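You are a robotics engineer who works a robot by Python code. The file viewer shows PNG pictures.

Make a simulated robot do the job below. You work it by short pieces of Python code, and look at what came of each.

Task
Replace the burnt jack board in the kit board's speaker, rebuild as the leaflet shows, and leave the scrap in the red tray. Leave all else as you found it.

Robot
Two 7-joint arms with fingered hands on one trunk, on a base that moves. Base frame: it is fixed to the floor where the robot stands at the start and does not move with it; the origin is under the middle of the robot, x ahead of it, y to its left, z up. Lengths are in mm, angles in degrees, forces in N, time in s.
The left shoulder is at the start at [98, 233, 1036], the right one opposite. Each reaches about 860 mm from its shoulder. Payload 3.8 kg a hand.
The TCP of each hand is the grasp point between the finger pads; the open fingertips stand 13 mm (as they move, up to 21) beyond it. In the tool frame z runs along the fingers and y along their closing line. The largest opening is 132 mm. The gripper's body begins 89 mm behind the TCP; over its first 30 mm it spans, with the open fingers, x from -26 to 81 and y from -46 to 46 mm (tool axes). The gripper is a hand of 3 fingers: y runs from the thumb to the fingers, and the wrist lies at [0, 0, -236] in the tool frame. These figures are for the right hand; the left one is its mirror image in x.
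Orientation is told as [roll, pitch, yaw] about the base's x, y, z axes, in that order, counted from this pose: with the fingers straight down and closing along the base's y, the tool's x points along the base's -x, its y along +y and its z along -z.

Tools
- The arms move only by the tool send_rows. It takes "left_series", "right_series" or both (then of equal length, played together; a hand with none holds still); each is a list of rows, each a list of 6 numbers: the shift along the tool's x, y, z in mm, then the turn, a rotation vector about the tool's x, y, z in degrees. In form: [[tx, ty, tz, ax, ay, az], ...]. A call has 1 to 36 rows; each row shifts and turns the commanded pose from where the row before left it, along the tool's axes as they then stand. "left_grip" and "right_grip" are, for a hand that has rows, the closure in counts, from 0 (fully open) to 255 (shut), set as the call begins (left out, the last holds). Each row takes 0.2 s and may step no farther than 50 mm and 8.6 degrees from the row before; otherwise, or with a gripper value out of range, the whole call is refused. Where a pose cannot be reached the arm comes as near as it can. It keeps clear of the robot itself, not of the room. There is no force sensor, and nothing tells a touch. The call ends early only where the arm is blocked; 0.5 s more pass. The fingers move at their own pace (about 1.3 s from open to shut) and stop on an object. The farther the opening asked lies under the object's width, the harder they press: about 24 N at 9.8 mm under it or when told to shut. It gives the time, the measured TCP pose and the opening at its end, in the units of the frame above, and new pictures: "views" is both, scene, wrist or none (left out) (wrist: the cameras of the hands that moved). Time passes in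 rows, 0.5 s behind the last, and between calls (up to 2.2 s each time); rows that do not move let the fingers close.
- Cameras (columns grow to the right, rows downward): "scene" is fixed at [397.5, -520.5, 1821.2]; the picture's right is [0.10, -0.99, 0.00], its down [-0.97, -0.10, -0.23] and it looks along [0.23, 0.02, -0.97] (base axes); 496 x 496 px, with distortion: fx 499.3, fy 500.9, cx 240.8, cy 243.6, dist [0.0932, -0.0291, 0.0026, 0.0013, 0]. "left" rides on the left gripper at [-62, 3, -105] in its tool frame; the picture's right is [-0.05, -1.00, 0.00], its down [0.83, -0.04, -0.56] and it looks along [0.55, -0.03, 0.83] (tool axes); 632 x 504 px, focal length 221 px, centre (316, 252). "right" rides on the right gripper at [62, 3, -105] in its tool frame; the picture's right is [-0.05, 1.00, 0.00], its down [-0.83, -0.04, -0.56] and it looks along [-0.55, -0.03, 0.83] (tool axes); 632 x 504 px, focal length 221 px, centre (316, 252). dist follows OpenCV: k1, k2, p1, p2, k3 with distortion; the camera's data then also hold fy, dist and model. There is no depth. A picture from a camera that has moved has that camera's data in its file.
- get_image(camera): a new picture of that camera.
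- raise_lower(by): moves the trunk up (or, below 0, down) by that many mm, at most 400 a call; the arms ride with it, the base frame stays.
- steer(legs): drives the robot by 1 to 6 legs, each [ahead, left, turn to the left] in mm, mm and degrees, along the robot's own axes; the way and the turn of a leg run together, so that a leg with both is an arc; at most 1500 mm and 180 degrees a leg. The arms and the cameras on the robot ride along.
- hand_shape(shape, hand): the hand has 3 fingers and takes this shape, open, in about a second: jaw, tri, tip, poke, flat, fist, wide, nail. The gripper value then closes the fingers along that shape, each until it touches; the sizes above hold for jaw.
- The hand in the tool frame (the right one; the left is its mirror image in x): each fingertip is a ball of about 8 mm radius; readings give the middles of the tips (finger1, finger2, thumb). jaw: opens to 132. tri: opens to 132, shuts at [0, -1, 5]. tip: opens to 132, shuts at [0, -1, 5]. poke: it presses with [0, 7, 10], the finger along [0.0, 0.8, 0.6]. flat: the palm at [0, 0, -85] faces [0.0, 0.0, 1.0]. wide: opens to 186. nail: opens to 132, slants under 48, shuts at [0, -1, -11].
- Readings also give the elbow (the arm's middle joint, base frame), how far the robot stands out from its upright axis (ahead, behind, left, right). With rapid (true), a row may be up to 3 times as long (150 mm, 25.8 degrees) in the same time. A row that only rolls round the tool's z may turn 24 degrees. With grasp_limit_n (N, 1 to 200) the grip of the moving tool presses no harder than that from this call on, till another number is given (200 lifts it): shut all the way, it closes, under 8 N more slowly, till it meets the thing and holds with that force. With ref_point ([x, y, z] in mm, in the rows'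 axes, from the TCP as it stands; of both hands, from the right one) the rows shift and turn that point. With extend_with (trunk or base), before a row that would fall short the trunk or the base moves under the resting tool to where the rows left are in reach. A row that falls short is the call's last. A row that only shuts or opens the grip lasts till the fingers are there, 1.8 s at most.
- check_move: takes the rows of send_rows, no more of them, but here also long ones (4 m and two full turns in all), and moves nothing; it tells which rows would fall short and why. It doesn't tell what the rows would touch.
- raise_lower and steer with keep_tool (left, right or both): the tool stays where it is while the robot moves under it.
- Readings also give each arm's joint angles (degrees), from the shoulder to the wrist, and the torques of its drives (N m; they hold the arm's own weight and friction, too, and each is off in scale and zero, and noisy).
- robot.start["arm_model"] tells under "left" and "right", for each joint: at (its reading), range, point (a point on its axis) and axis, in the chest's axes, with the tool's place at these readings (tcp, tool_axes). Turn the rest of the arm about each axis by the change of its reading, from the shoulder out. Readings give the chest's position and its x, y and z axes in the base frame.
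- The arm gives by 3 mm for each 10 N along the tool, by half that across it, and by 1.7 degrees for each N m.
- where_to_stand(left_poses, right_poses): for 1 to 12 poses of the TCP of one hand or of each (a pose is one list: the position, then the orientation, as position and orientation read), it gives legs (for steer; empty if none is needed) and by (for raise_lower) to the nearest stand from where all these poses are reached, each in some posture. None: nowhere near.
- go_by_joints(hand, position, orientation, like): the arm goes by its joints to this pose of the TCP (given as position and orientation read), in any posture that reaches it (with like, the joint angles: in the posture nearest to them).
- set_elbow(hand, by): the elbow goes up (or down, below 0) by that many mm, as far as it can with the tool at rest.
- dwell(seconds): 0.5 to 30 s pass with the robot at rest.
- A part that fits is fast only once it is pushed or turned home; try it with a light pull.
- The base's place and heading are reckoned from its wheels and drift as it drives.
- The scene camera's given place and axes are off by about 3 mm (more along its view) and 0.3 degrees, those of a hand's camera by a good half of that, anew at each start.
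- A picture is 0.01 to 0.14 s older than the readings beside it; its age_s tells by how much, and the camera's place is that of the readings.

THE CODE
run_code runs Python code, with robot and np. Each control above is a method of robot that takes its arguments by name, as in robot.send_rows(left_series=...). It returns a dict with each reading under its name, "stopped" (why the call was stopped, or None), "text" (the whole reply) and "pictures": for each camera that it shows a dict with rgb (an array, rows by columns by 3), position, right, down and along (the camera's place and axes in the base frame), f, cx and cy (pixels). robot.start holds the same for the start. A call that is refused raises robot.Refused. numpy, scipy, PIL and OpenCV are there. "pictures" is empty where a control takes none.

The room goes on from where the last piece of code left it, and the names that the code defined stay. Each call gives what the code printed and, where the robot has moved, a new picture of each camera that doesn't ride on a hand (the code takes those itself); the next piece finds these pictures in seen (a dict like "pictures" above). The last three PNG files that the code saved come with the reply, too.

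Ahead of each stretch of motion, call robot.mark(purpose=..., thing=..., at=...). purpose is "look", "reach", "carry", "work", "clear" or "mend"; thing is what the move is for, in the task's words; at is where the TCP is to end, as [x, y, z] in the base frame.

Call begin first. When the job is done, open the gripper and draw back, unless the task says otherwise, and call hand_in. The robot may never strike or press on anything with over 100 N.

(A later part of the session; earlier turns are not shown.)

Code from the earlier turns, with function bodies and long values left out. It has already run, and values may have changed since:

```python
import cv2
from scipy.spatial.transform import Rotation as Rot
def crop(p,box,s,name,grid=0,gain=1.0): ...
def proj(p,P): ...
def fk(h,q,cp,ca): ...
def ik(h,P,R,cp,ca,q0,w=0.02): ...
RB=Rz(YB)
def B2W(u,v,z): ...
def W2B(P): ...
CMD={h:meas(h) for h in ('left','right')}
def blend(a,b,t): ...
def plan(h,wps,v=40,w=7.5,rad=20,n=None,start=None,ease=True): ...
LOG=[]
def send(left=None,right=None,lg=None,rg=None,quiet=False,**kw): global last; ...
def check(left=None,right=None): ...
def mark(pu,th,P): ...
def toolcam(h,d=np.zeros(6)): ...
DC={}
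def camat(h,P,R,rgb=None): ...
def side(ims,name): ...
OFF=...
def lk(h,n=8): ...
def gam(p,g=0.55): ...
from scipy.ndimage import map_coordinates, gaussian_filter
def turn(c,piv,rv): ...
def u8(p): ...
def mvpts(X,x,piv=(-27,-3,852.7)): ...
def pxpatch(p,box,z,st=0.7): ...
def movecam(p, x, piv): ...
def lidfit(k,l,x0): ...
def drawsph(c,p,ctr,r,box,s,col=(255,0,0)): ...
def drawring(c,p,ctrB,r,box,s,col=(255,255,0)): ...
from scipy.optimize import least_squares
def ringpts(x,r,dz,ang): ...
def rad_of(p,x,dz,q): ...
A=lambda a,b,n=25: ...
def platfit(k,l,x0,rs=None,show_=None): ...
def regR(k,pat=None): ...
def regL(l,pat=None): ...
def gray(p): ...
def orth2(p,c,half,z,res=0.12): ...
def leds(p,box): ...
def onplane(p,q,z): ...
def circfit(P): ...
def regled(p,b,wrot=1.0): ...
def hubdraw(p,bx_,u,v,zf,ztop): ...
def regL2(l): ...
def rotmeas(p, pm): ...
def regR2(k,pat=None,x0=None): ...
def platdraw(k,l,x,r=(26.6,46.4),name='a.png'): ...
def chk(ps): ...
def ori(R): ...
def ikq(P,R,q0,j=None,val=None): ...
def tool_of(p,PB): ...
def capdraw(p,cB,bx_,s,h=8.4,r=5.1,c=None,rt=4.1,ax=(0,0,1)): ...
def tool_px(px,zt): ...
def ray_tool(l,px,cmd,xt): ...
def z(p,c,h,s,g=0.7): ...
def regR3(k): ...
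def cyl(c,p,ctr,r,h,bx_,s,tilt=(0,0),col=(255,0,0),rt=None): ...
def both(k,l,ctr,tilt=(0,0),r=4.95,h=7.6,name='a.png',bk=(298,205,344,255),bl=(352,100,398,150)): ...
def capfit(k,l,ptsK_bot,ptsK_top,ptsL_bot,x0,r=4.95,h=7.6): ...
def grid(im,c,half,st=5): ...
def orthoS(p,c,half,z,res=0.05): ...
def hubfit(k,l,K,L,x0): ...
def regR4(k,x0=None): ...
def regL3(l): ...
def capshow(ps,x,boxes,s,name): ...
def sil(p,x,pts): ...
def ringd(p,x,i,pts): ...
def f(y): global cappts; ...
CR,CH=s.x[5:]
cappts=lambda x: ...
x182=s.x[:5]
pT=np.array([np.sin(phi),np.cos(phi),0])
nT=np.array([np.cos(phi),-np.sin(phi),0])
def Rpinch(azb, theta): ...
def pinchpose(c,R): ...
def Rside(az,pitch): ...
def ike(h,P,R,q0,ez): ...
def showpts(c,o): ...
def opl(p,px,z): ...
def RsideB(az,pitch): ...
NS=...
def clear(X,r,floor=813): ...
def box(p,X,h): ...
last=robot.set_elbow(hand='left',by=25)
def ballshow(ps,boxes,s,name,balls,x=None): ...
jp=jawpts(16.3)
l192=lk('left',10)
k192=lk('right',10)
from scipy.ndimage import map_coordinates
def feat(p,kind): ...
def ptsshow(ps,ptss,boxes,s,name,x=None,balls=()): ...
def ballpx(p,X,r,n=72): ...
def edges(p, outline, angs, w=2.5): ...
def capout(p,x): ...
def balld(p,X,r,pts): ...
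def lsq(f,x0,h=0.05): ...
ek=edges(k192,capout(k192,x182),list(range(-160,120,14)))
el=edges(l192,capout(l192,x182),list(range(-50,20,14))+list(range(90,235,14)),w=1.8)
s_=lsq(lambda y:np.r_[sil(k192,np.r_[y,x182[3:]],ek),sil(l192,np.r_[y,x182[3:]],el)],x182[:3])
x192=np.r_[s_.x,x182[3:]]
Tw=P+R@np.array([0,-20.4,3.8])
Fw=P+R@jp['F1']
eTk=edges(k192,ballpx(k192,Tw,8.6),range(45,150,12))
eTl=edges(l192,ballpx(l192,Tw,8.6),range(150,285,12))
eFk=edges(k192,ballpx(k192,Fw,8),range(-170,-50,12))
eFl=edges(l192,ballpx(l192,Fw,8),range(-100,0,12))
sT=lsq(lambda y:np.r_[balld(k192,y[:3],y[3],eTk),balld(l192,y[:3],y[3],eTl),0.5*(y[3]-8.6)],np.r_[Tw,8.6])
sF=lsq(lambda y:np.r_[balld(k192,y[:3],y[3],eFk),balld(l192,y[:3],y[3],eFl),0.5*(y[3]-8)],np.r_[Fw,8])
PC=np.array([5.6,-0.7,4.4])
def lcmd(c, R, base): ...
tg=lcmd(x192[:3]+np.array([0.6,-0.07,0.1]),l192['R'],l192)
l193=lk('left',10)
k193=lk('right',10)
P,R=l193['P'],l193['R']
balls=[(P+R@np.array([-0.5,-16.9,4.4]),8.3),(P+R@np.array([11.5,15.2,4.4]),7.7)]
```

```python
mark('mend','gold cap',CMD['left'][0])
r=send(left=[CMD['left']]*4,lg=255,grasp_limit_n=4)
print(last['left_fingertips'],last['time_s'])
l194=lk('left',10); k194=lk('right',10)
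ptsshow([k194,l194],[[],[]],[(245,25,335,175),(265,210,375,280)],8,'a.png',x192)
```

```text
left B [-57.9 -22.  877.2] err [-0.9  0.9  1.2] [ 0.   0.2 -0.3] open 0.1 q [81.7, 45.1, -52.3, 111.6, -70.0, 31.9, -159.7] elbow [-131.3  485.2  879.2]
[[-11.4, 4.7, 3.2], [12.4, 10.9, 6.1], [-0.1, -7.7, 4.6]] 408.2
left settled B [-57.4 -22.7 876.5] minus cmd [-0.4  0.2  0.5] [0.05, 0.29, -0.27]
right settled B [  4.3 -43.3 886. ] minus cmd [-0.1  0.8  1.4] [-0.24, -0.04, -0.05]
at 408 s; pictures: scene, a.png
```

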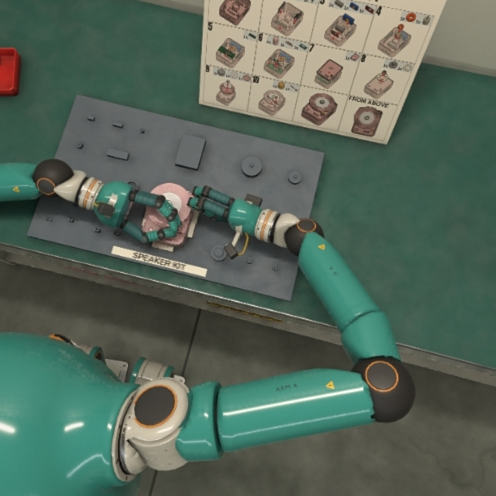

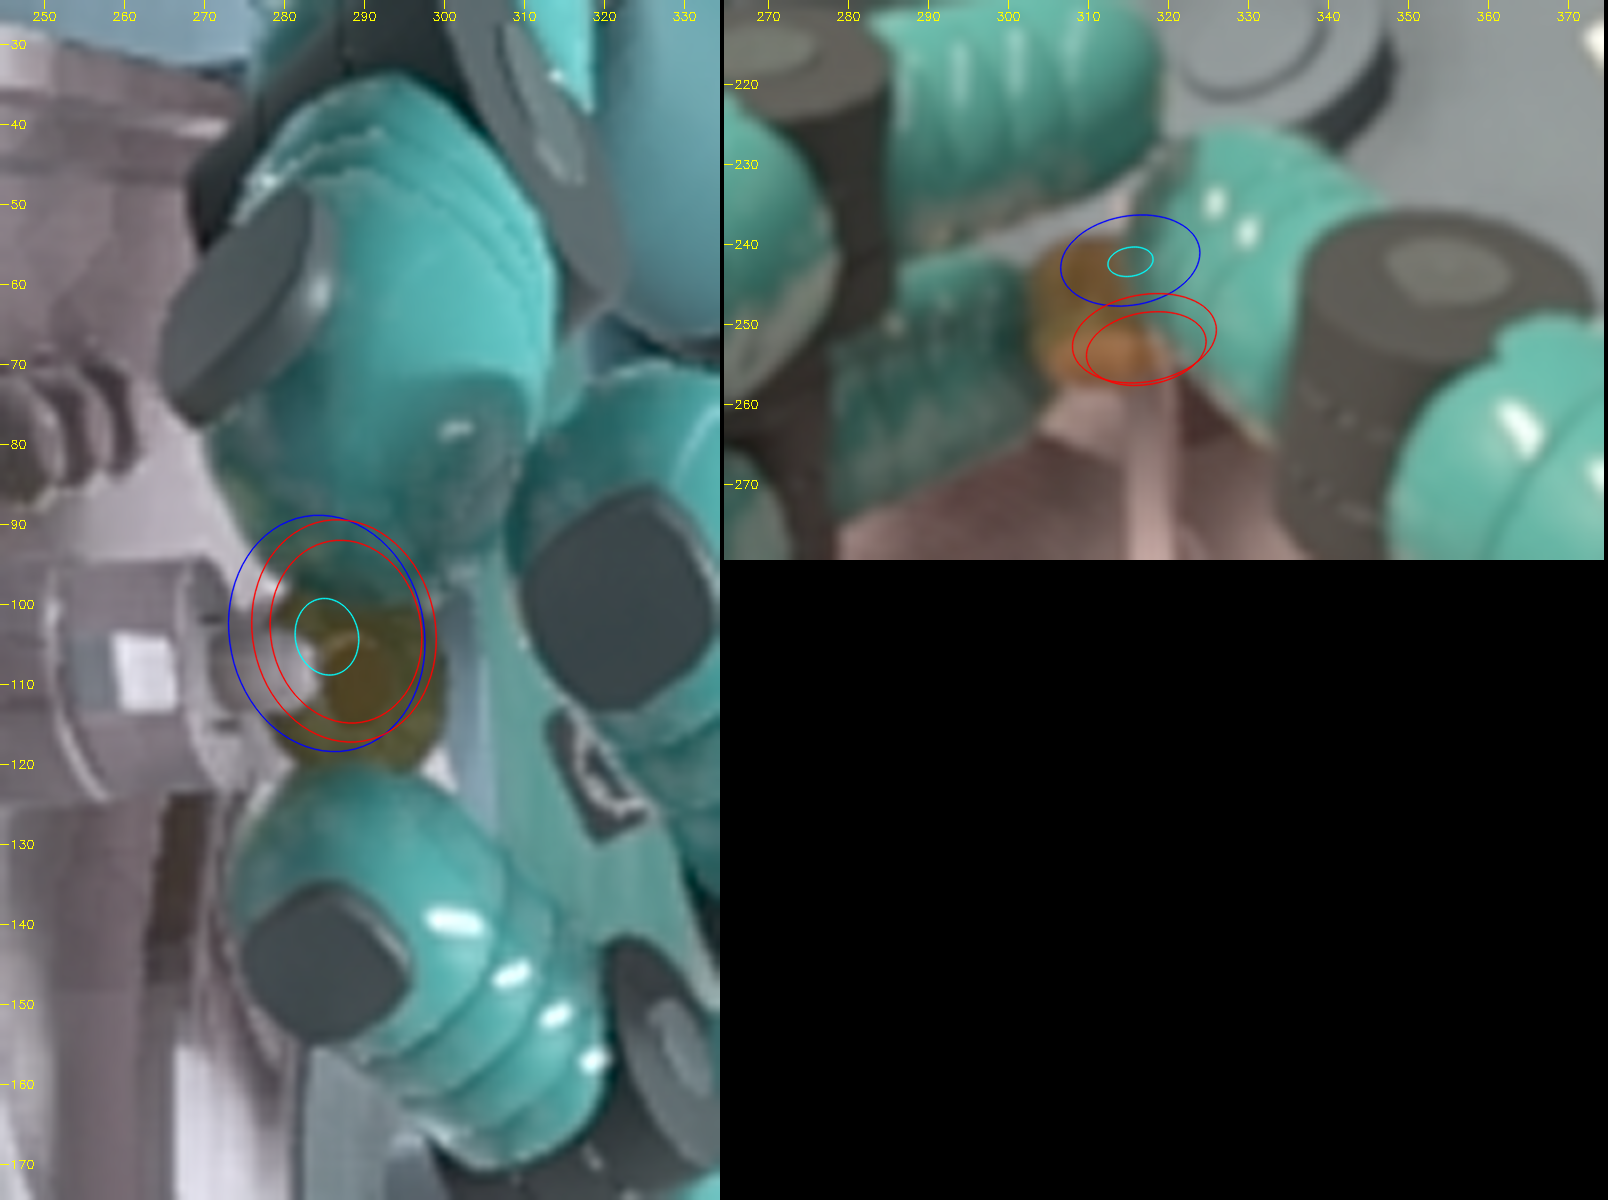

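```python
l194=lk('left',24); k194=lk('right',24)
def enh(p,b,s,lo=None,hi=None,grid=10):
    c=crop(p,b,s,None).astype(float); lo=np.percentile(c,0.5) if lo is None else lo; hi=np.percentile(c,85) if hi is None else hi
    c=(np.clip((c-lo)/(hi-lo),0,1)**0.8*255).astype(np.uint8).copy()
    x0,y0,x1,y1=b
    for x in range((x0//grid+1)*grid,x1,grid):
        X=int((x-x0+0.5)*s); cv2.line(c,(X,0),(X,8),(255,255,0),1); cv2.putText(c,str(x),(X-12,20),0,0.4,(255,255,0),1)
    for y in range((y0//grid+1)*grid,y1,grid):
        Y=int((y-y0+0.5)*s); cv2.line(c,(0,Y),(8,Y),(255,255,0),1); cv2.putText(c,str(y),(10,Y+4),0,0.4,(255,255,0),1)
    return c
side([enh(k194,(266,86,312,132),18,grid=5),enh(l194,(290,226,336,272),18,grid=5)],'a.png')
```

```text
left settled B [-57.4 -22.7 876.5] minus cmd [-0.4  0.2  0.5] [0.05, 0.29, -0.27]
right settled B [  4.3 -43.3 886. ] minus cmd [-0.1  0.8  1.4] [-0.24, -0.04, -0.05]
at 408 s; pictures: a.png
```

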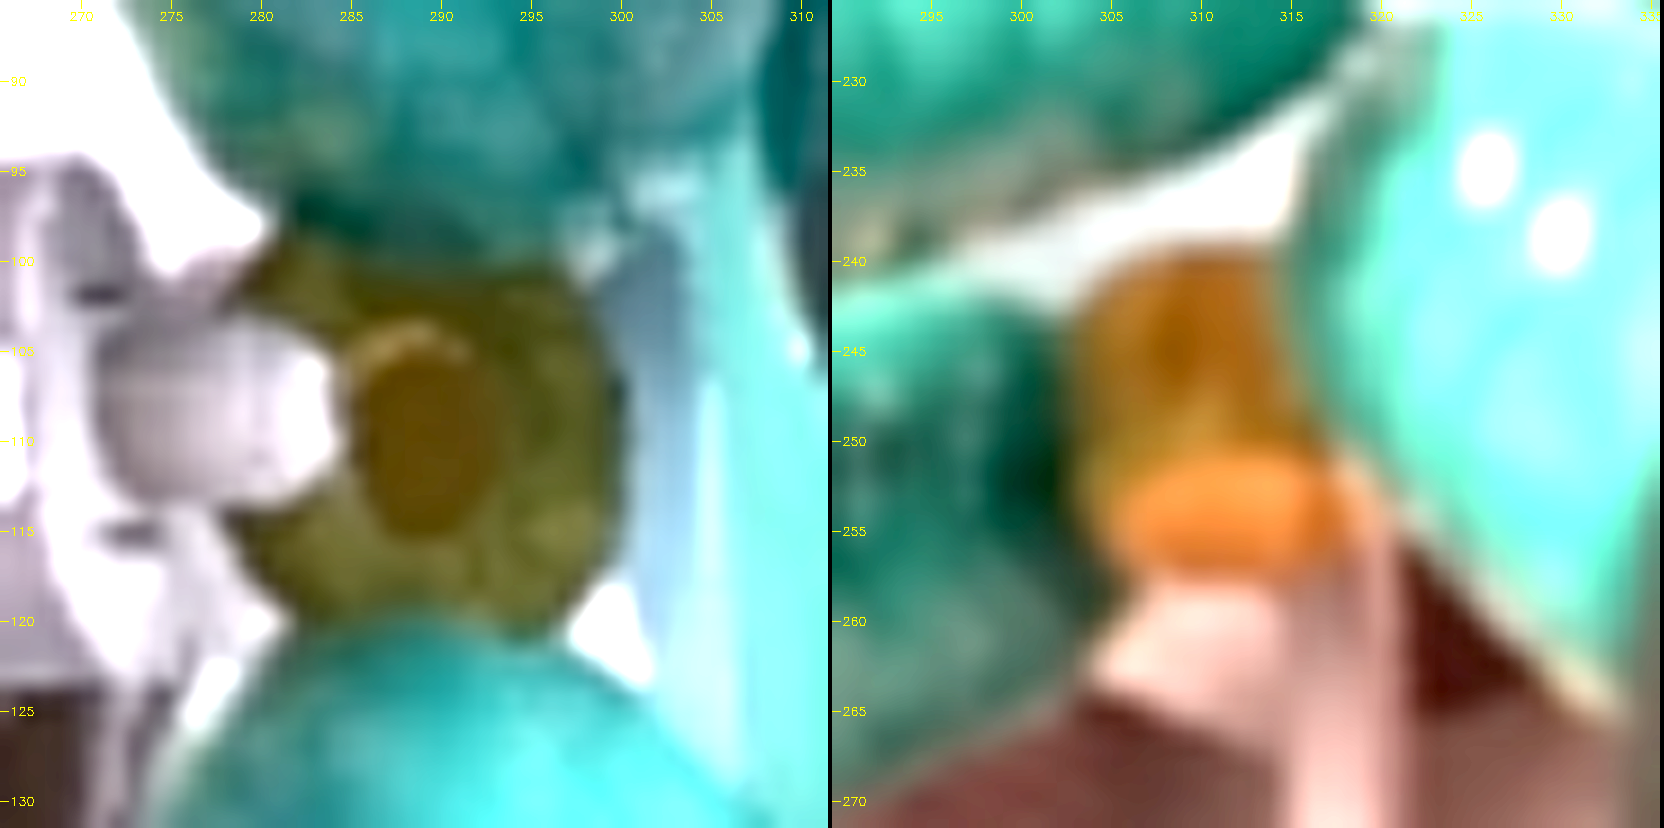

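```python
ek=[(300.4,110),(298.8,101.5),(297,118.8),(279.7,100.6),(278.8,116.5),(299.8,114.5),(300.2,106)]
bore=[(288.5,103.4),(288.7,115.6),(293.2,109.5),(292,105.3),(292,113.8),(285.7,113.8),(285.3,105.2)]
el=[(302.6,247),(303.1,253.5),(305,241),(310,239.1),(311,258),(313,239.0),(305.3,256.6)]
top=[(305,254.8),(312,250.8),(311.5,257.8),(308,251.7),(315.5,251),(316,256.6)]
def rd(p,R_,pts):
    H=cv2.convexHull(proj(p,R_).astype(np.float32)); return [cv2.pointPolygonTest(H,(float(a),float(b)),True) for a,b in pts]
def capres(y,k,l,ek,bore,el,top,rb=2.05):
    c=cappts(y); m=c[3].mean(0) if False else c[0][:-1].mean(0); B_=m+(c[0]-m)*rb/CR
    return np.r_[sil(k,y,ek),rd(k,B_,bore),sil(l,y,el),rd(l,c[2],top)]
CR=5.05
s_=lsq(lambda y:capres(y,k194,l194,ek,bore,el,top),x192+[2,0,1,0,0]); x194=s_.x; print(x194,np.std(s_.fun))
P,R=l194['P'],l194['R']
def capaxis(x): az,el=np.radians(x[3:5]); return RB@np.array([np.cos(el)*np.cos(az),np.cos(el)*np.sin(az),np.sin(el)])
ct=R.T@(B2W(*x194[:3])-P); at=R.T@capaxis(x194); print('cap in tool',ct.round(2).tolist(),at.round(3).tolist())
for nm,b in (('T',(-0.5,-8.0,4.6)),('F',(11.6,10.9,5.0))):
    d=np.array(b)-ct; ax=d@at; rad=d-ax*at; print(nm,'axial (+ = toward top)',round(ax,2),'radial',round(np.linalg.norm(rad),2),(rad/np.linalg.norm(rad)).round(2).tolist())
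ptsshow([k194,l194],[ek+bore,el+top],[(255,60,325,160),(280,215,350,275)],10,'a.png',x194,[(P+R@np.array([-0.5,-8.0,4.6]),8.3),(P+R@np.array([11.6,10.9,5.0]),7.7)])
```

```text
[-54.8 -27.1 871.3  76.5 -14.7] 0.5311659203273917
cap in tool [5.92, 1.29, 4.04] [0.453, -0.099, -0.886]
T axial (+ = toward top) -2.48 radial 11.03 [-0.48, -0.86, -0.15]
F axial (+ = toward top) 0.77 radial 11.18 [0.48, 0.87, 0.15]
at 408 s; pictures: a.png
```

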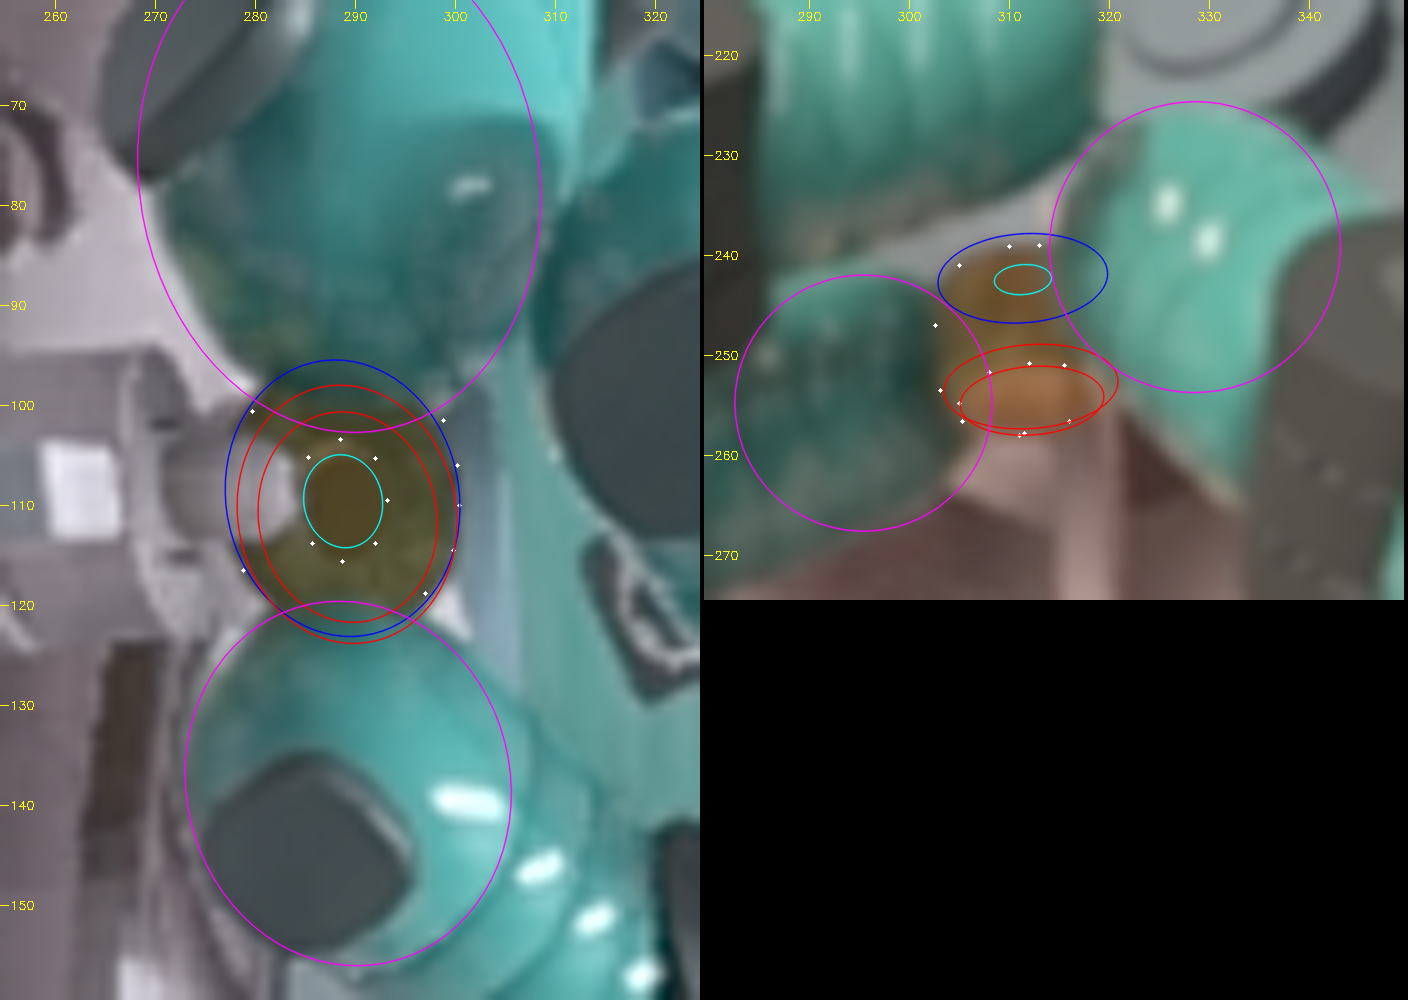

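```python
c0=CMD['left']; tg=(c0[0]+RB@np.array([9,5,17.]),c0[1])
mark('carry','gold cap',tg[0])
r=send(left=plan('left',[(c0[0]+RB@np.array([0.3,1.5,6.]),c0[1]),tg],v=5,w=4,rad=4))
print(last['left_fingertips'],last['time_s'])
l195=lk('left',20); k195=lk('right',20)
X=l195['P']+l195['R']@ct
side([enh(k195,box(k195,X,23),18,grid=5),enh(l195,(290,226,336,272),18,grid=5)],'a.png')
side([u8(gam(l195,0.75)),u8(gam(k195,0.75))],'b.png')
```

```text
left B [-48.9 -18.  894.8] err [-1.  -0.1  1.8] [ 0.   0.2 -0.3] open 0.1 q [83.1, 45.7, -50.5, 110.9, -68.3, 33.7, -159.3] elbow [-125.6  482.4  883.7]
[[-11.4, 4.7, 3.2], [12.4, 10.9, 6.1], [-0.1, -7.7, 4.6]] 409.8
left settled B [-47.9 -16.8 893.4] minus cmd [0.1 1.1 0.3] [0.07, 0.19, -0.24]
right settled B [  4.3 -43.3 886. ] minus cmd [-0.1  0.8  1.4] [-0.24, -0.04, -0.05]
at 410 s; pictures: scene, a.png, b.png
```

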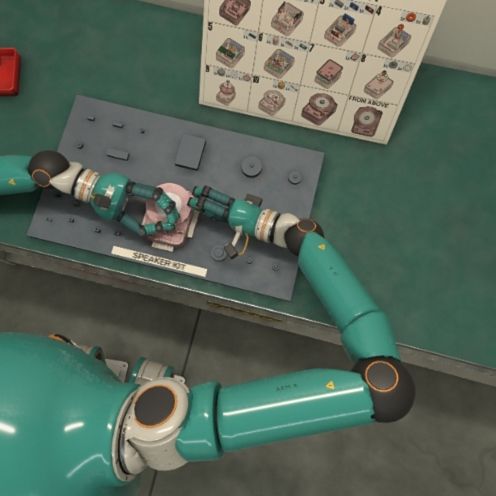

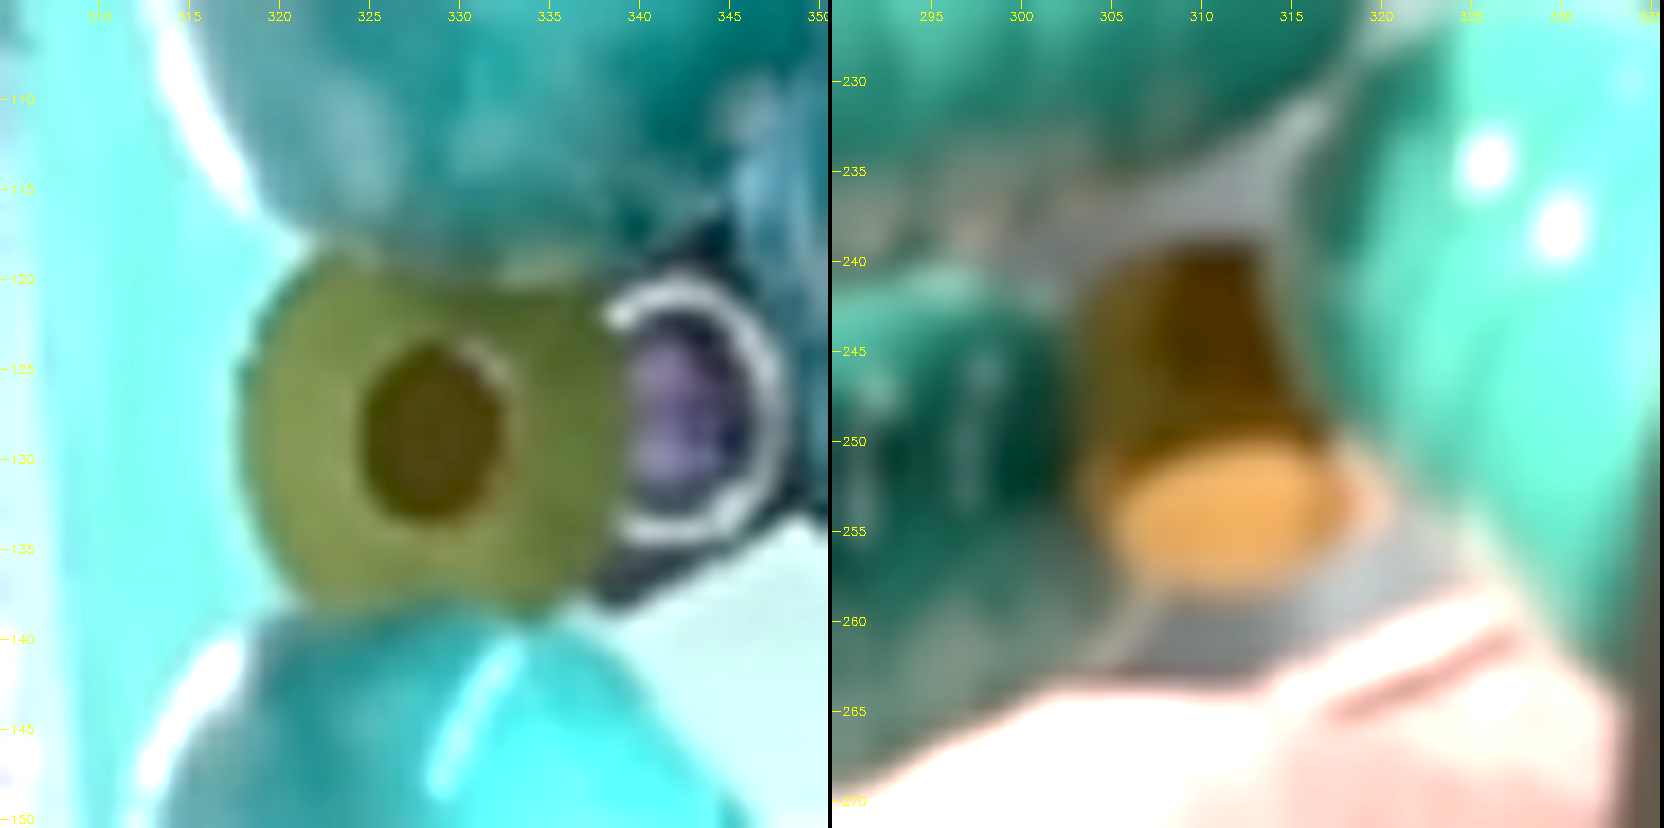

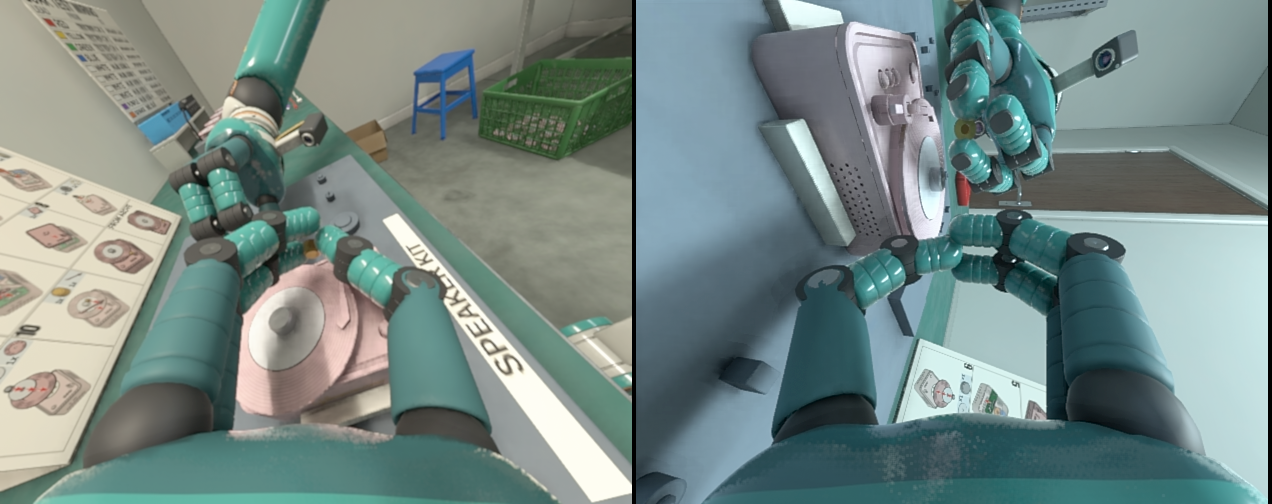

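```python
ek=[(317.4,128.5),(318.4,122.5),(318.5,134.5),(321.3,118.2),(321,138.2),(339.3,128.5),(338.5,134.5),(338.3,122.5),(336.2,137.8)]
bore=[(328.5,123.2),(328.3,134.0),(324.4,128.7),(332.7,128.5),(325.5,125),(325.5,132.4),(331.6,132.3),(331.6,124.8)]
el=[(302.7,247),(303.0,253),(305,241),(310,239.0),(311,258.4),(313,238.8),(305.3,256.5)]
top=[(305,254.6),(312.5,249.9),(311.3,258.2),(308,251.1),(316,250.4),(316,256.7),(318.4,253.3)]
x0=np.r_[W2B(l195['P']+l195['R']@ct),80,-10]
s_=lsq(lambda y:capres(y,k195,l195,ek,bore,el,top,rb=1.95),x0); x195=s_.x; print(x195,np.std(s_.fun))
P,R=l195['P'],l195['R']; ct=R.T@(B2W(*x195[:3])-P); at=R.T@capaxis(x195); print('cap in tool',ct.round(2).tolist(),at.round(3).tolist(),'along n,p',np.degrees(np.arcsin([at@nT,at@pT])))
ptsshow([k195,l195],[ek+bore,el+top],[(305,105,351,151),(290,226,336,272)],18,'a.png',x195)
def Rplace(azb,at):
    # cap axis straight up; idle finger toward azimuth azb
    a=np.radians(azb); up_=np.array([0,0,1.]); idle=np.array([np.cos(a),np.sin(a),0])
    e=-nT-(-nT@at)*at; e/=np.linalg.norm(e)
    return RB@np.c_[up_,idle,np.cross(up_,idle)]@np.c_[at,e,np.cross(at,e)].T
cp=np.array(last['chest position']); ca=last['chest axes']; qL=np.array(last['left_joint angles'])
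HJ={'T':(-0.3,-7.9,4.6),'F1':(12,10.9,5.2),'F2':(-11.6,4.7,3.4),'Tn':(0,-9,15.5),'F1n':(12,11,15.5),'F2n':(-12,3.5,13.8),'F2k':(-12,19.5,-13),'F1k':(12,24.5,-12),'Tk':(0,-20,-14)}
for azb in (235,225,215):
    Rq=Rplace(azb,at); c_=(B2W(-56.9,-33.5,873)-Rq@ct,Rq); q=qL.copy()
    for t in np.linspace(0,1,16)[1:]:
        b_=blend(CMD['left'],c_,t); q,e=ik('left',b_[0],b_[1],cp,ca,q)
    print(azb,q.round(),round(e,1),W2B(fk('left',q,cp,ca)[2][3]).round(),'lean',round(np.degrees(np.arccos(-Rq[2,2])),1),'cam',W2B(camat('left',*c_)['position']).round())
    for k,v in HJ.items(): print('    ',k,W2B(c_[0]+Rq@np.array(v)).round(1))
```

```text
[-45.6 -22.3 888.   75.7 -10.1] 0.4948315807553682
cap in tool [6.17, 1.34, 4.26] [0.393, -0.053, -0.918] along n,p [22.1  7.3]
235 [ 144.   10.  -85.   84.  -86.   96. -141.] 0.0 [-112.  205. 1136.] lean 23.4 cam [-150.  -88.  945.]
     T [-66.4 -27.9 870.6]
     F1 [-47.4 -39.4 873.9]
     F2 [-70.3 -43.9 866.6]
     Tn [-63.1 -24.3 860.8]
     F1n [-44.  -37.1 864.5]
     F2n [-67.8 -40.7 857. ]
     F2k [-69.1 -60.9 880.7]
     F1k [-46.6 -55.3 889. ]
     Tk [-77.8 -21.3 888.5]
225 [ 143.   12.  -85.   89.  -88.   94. -148.] 0.0 [-106.  218. 1138.] lean 23.4 cam [-158.  -71.  945.]
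     T [-65.3 -26.3 870.6]
     F1 [-48.5 -40.9 873.9]
     F2 [-71.9 -41.5 866.6]
     Tn [-61.4 -23.4 860.8]
     F1n [-44.8 -39.3 864.5]
     F2n [-68.8 -38.7 857. ]
     F2k [-73.6 -58.4 880.7]
     F1k [-50.6 -56.7 889. ]
     Tk [-75.4 -17.8 888.5]
215 [ 142.   15.  -84.   94.  -91.   92. -155.] 0.0 [-100.  233. 1138.] lean 23.4 cam [-163.  -53.  945.]
     T [-63.9 -25.  870.6]
     F1 [-49.9 -42.3 873.9]
     F2 [-73.  -38.7 866.6]
     Tn [-59.6 -22.8 860.8]
     F1n [-46.  -41.3 864.5]
     F2n [-69.6 -36.5 857. ]
     F2k [-77.7 -55.1 880.7]
     F1k [-54.7 -57.5 889. ]
     Tk [-72.4 -14.9 888.5]
at 410 s; pictures: a.png
```

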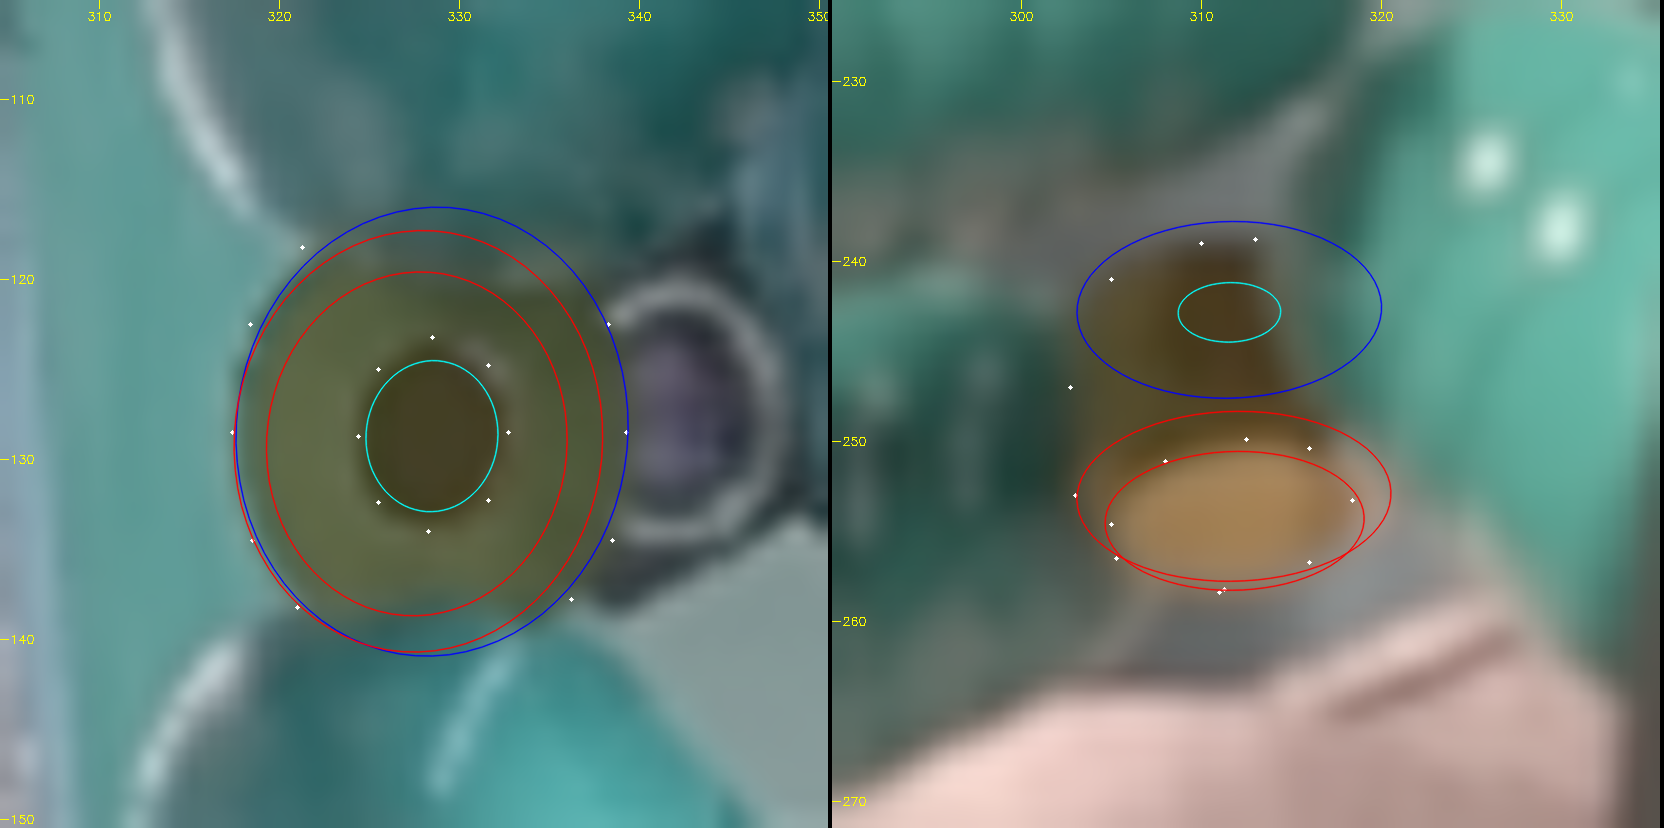

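```python
def fh(y):
    global CH; CH=y[5]; return capres(y[:5],k195,l195,ek,bore,el,top,rb=1.95)
s_=lsq(fh,np.r_[x195,8.0]); x195=s_.x[:5]; CH=s_.x[5]; print(s_.x,np.std(s_.fun))
ct=R.T@(B2W(*x195[:3])-P); at=R.T@capaxis(x195); print('cap in tool',ct.round(2).tolist(),at.round(3).tolist(),'along n,p',np.degrees(np.arcsin([at@nT,at@pT])))
at_use=at-0.4*(at@pT)*pT; at_use/=np.linalg.norm(at_use)
Rq=Rplace(230,at_use)
def lc(c,R): return (B2W(*c)-R@ct-RB@OFF['left'][0],R)
hov=lc((-56.9,-33.5,880.5),Rq)
midR=blend(CMD['left'],hov,0.55)[1]
lp=plan('left',[(lc((-47,-24,897),midR)),lc((-55,-31.5,888),blend(CMD['left'],hov,0.93)[1]),hov],v=6,w=6,rad=8)
Rs2=CMD['right'][1]@Rot.from_rotvec([0,0,-np.radians(16)]).as_matrix()
if (Rs2@toolcam('right',DC['right'])['position'])[2]>(CMD['right'][1]@toolcam('right',DC['right'])['position'])[2]: Rs2=CMD['right'][1]@Rot.from_rotvec([0,0,np.radians(16)]).as_matrix()
RS2=(CMD['right'][0]+RB@np.array([6,-3,0.]),Rs2); print('right cam',W2B(camat('right',*RS2)['position']),proj(camat('right',*RS2),[B2W(-57,-33,872)]))
rp=plan('right',[RS2],n=len(lp)//2)
LS2=[(HJ['T'],8.3),(HJ['F1'],7.7),(HJ['F2'],7.7),(HJ['Tn'],3),(HJ['F1n'],3),(HJ['F2n'],3),(HJ['Tk'],10),(HJ['F1k'],10),(HJ['F2k'],10),((12,45,-38),13),((-12,42,-38),13),((0,-40,-42),13),((12,40,-85),13),((-12,40,-85),13),((0,0,-115),48),((-62,3,-110),22)]
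print('scene',[round(min(clear(P_+R_@np.array(v,float),r) for v,r in LS2)) for P_,R_ in lp])
rr=rp+[rp[-1]]*(len(lp)-len(rp))
print('hands',[round(min(np.linalg.norm(P_+R_@np.array(v,float)-Q_-S_@np.array(w,float))-r-r2 for v,r in LS2 for w,r2 in NS)) for (P_,R_),(Q_,S_) in zip(lp,rr)])
check(left=lp,right=rp)
```

```text
[-45.6 -22.  888.   75.9 -10.5   7.3] 0.3379686892564666
cap in tool [6.26, 1.34, 3.98] [0.397, -0.059, -0.916] along n,p [22.4  7.1]
right cam [ -64.2 -146.3  887. ] [[331.5  83.6]]
scene [4, 4, 4, 3, 3, 2, 2, 2, 1, 1, 0, 0, -1, -2, -3, -4, -4, -4, -5]
hands [19, 19, 20, 18, 16, 15, 13, 12, 11, 9, 8, 7, 2, -3, -6, -4, 0, 6, 8]
19 every row is in reach
left fingertips at the last pose, as now bent (base frame): [[612.0, -373.0, 874.0], [636.0, -373.0, 881.0], [620.0, -358.0, 880.0]]
right fingertips at the last pose, as now bent (base frame): [[677.0, -397.0, 888.0], [699.0, -403.0, 895.0], [690.0, -404.0, 882.0]]
at 410 s; pictures: scene
```

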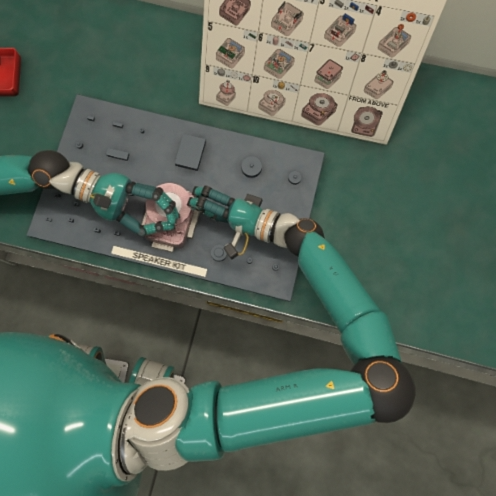

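```python
def clear(X,r,floor=813):
    b=W2B(X); d=[]
    def cyl(c,R,zt):
        dr=np.hypot(b[0]-c[0],b[1]-c[1])-R; dz=b[2]-zt
        return np.hypot(max(dr,0),max(dz,0))+min(max(dr,dz),0)
    d.append(cyl((-11.6,0.4),46.5,861)); d.append(cyl((-11.6,0.4),7.5,870)); d.append(cyl((-56.9,-33.5),5.4,866.4)); d.append(cyl((-56.9,-33.5),1.9,871.6))
    for t in np.linspace(-14,50,33): d.append(cyl((-56.9+0.174*t,-33.5+0.985*t),2.0,865.4))
    q=np.array([abs(b[0]+25)-58,abs(b[1])-46,b[2]-853]); d.append(np.linalg.norm(np.maximum(q,0))+min(q.max(),0))
    d.append(b[2]-floor)
    return min(d)-r
camB=W2B(camat('right',*RS2)['position'])
RS3=turn(RS2,camB,(0,0,-7)); RS3=(RS3[0]+RB@np.array([2,0,0.]),RS3[1]); print('right cam',W2B(camat('right',*RS3)['position']),proj(camat('right',*RS3),[B2W(-57,-33,872)]))
lp=plan('left',[(lc((-53,-20,896),midR)),lc((-56.5,-29,888),blend(CMD['left'],hov,0.93)[1]),hov],v=6,w=6,rad=8)
rp=plan('right',[RS3],n=len(lp)//2); rr=rp+[rp[-1]]*(len(lp)-len(rp))
print('scene',[round(min(clear(P_+R_@np.array(v,float),r) for v,r in LS2)) for P_,R_ in lp])
print('scene R',[round(min(clear(P_+R_@np.array(v,float),r) for v,r in NS)) for P_,R_ in rp])
print('hands',[round(min(np.linalg.norm(P_+R_@np.array(v,float)-Q_-S_@np.array(w,float))-r-r2 for v,r in LS2 for w,r2 in NS)) for (P_,R_),(Q_,S_) in zip(lp,rr)])
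P_,R_=lp[14]; Q_,S_=rr[14]
print(sorted([(round(np.linalg.norm(P_+R_@np.array(v,float)-Q_-S_@np.array(w,float))-r-r2),v,w) for v,r in LS2 for w,r2 in NS])[:4])
check(left=lp,right=rp)
```

```text
right cam [ -62.2 -146.3  887. ] [[342.2  30.2]]
scene [11, 10, 10, 10, 10, 10, 11, 11, 12, 12, 12, 12, 11, 9, 7, 6, 4, 3, 2]
scene R [11, 13, 14, 16, 18, 20, 21, 21, 21]
hands [20, 24, 26, 26, 27, 28, 29, 29, 29, 28, 24, 19, 15, 11, 9, 9, 12, 15, 16]
[(9, (12, 45, -38), (12, 52, -45)), (23, (12, 45, -38), (12, 27, -14)), (25, (-12, 42, -38), (12, 52, -45)), (27, (12, 24.5, -12), (12, 27, -14))]
19 every row is in reach
left fingertips at the last pose, as now bent (base frame): [[612.0, -373.0, 874.0], [636.0, -373.0, 880.0], [619.0, -358.0, 880.0]]
right fingertips at the last pose, as now bent (base frame): [[688.0, -406.0, 888.0], [710.0, -415.0, 895.0], [700.0, -415.0, 882.0]]
at 410 s; pictures: scene
```

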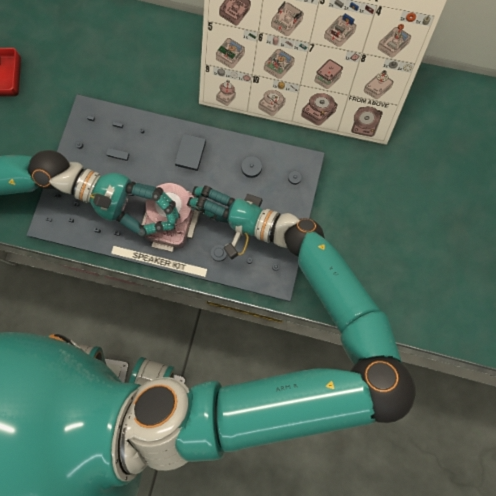

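```python
RS3=turn(RS2,camB,(0,0,-6.3)); RS3=(RS3[0]+RB@np.array([2.5,-1,0.]),RS3[1]); rp=plan('right',[RS3],n=len(lp)//2)
mark('carry','gold cap',hov[0])
r=send(left=lp,right=rp)
print(last['left_fingertips'],last['time_s'])
l196=lk('left',20); k196=lk('right',20)
X=l196['P']+l196['R']@ct
bk=box(k196,B2W(-57,-33.5,875),36); bk=(bk[0],max(bk[1],0),bk[2],max(bk[1],0)+72)
side([enh(k196,bk,12,grid=5),enh(l196,(276,215,348,287),12,grid=5)],'a.png')
side([u8(gam(l196,0.75)),u8(gam(k196,0.75))],'b.png')
```

```text
left B [-64.8 -34.4 881.8] err [-1.9  0.1  0.6] [ 0.  -0.1 -0.4] open 0.1 q [145.0, 10.1, -85.5, 82.6, -83.4, 96.7, -147.2] elbow [-113.8  207.1 1143.2]
right B [ 23.4 -56.9 884.3] err [ 0.   0.  -0.3] [-0.1 -0.   0.1] open 0.0 q [85.4, 98.0, -76.4, 112.6, 16.4, 39.2, 44.3] elbow [-262.3 -422.1 1055.3]
[[-11.4, 4.7, 3.2], [12.4, 10.9, 6.1], [-0.5, -8.8, 4.5]] 413.9
left settled B [-64.  -34.3 882.8] minus cmd [-1.1  0.3  1.6] [0.03, -0.13, -0.34]
right settled B [ 22.5 -57.9 885.3] minus cmd [-0.9 -1.1  0.8] [-0.08, -0.21, 0.05]
at 414 s; pictures: scene, a.png, b.png
```

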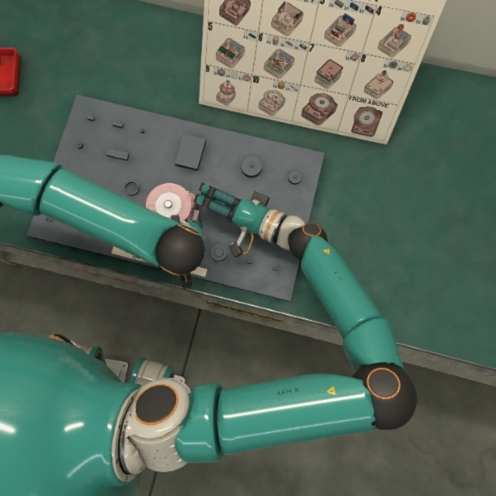

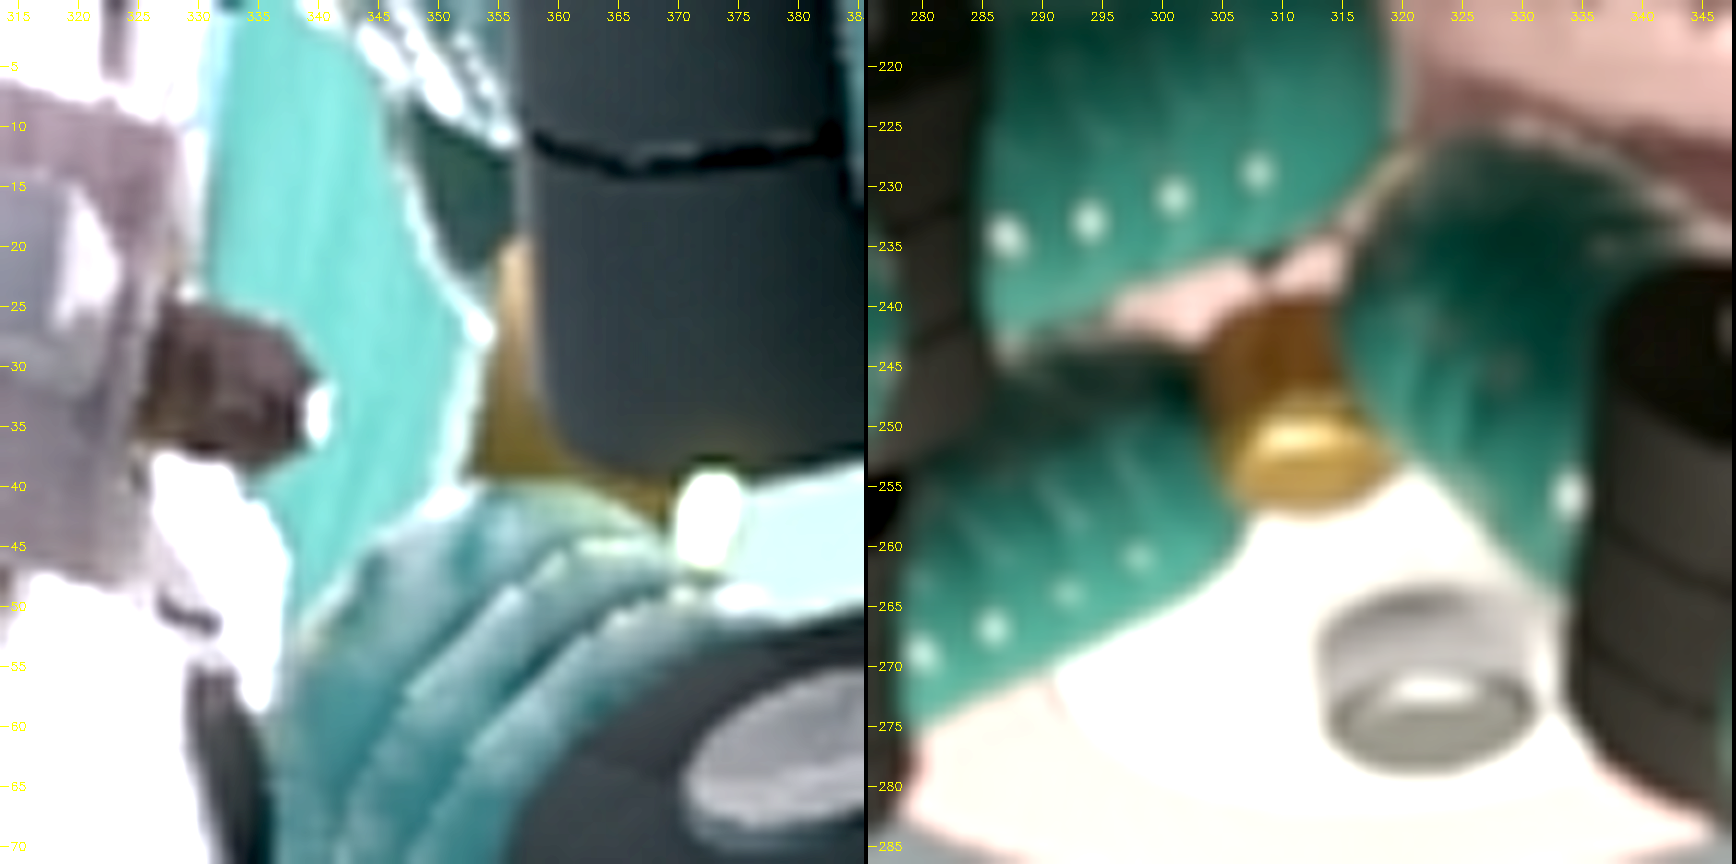

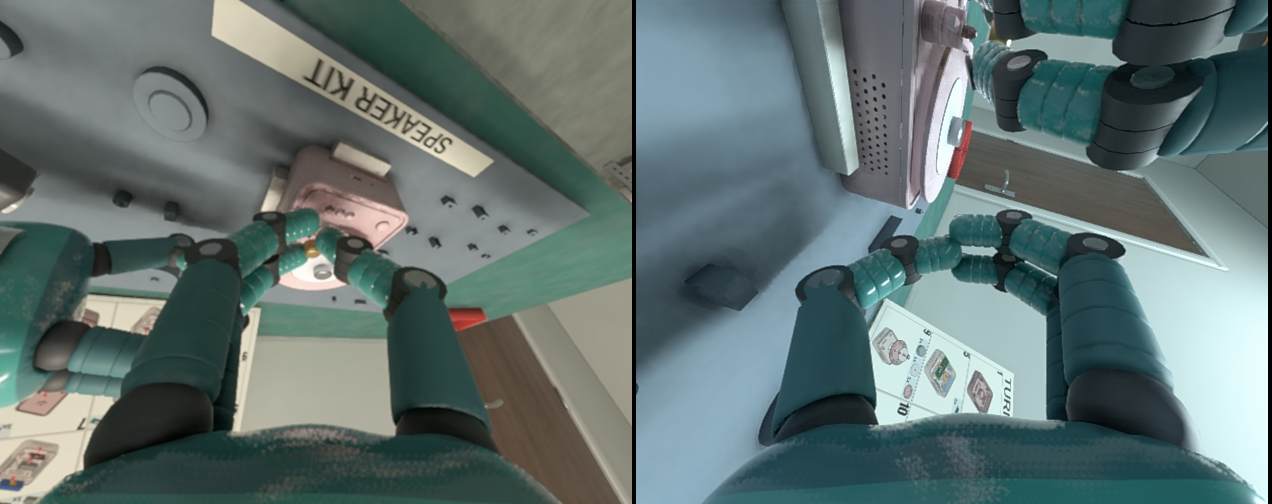

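```python
def xfrom(P,R,ct,at):
    a=RB.T@R@at; return np.r_[W2B(P+R@ct),np.degrees(np.arctan2(a[1],a[0])),np.degrees(np.arcsin(a[2]))]
x196=xfrom(l196['P'],l196['R'],ct,at); print(x196)
def ringB(c,r,n=60): t=np.linspace(0,2*np.pi,n); return np.array([B2W(c[0]+r*np.cos(a),c[1]+r*np.sin(a),c[2]) for a in t])
def over(c,p,b,s,rings,col):
    for R_ in rings: cv2.polylines(c,[np.round((proj(p,R_)-np.array(b[:2])+0.5)*s*8).astype(np.int32)],True,col,1,cv2.LINE_AA,3)
def pinrings(p): u,v,z=p; return [ringB((u,v,z),0.9),ringB((u,v,z-1.6),1.9),ringB((u,v,z-5.2),1.9),ringB((u,v,z-5.2),5.4)]
def both2(k,l,x,pin,bk,bl,s,name,g=0.6):
    ims=[]
    for p,b in ((k,bk),(l,bl)):
        c=crop(gam(p,g),b,s,None,grid=5)
        if x is not None: over(c,p,b,s,cappts(x)[:3],(255,0,0)); over(c,p,b,s,cappts(x)[3:],(255,255,0))
        if pin is not None: over(c,p,b,s,pinrings(pin),(0,0,255))
        ims.append(c)
    side(ims,name)
both2(k196,l196,x196,(-56.9,-33.5,871.6),(314,0,380,66),(285,215,341,281),13,'a.png')
both2(k196,l196,None,None,(314,0,380,66),(285,215,341,281),13,'b.png')
```

```text
[-56.9 -33.5 880.5 -44.   87.2]
at 414 s; pictures: a.png, b.png
```

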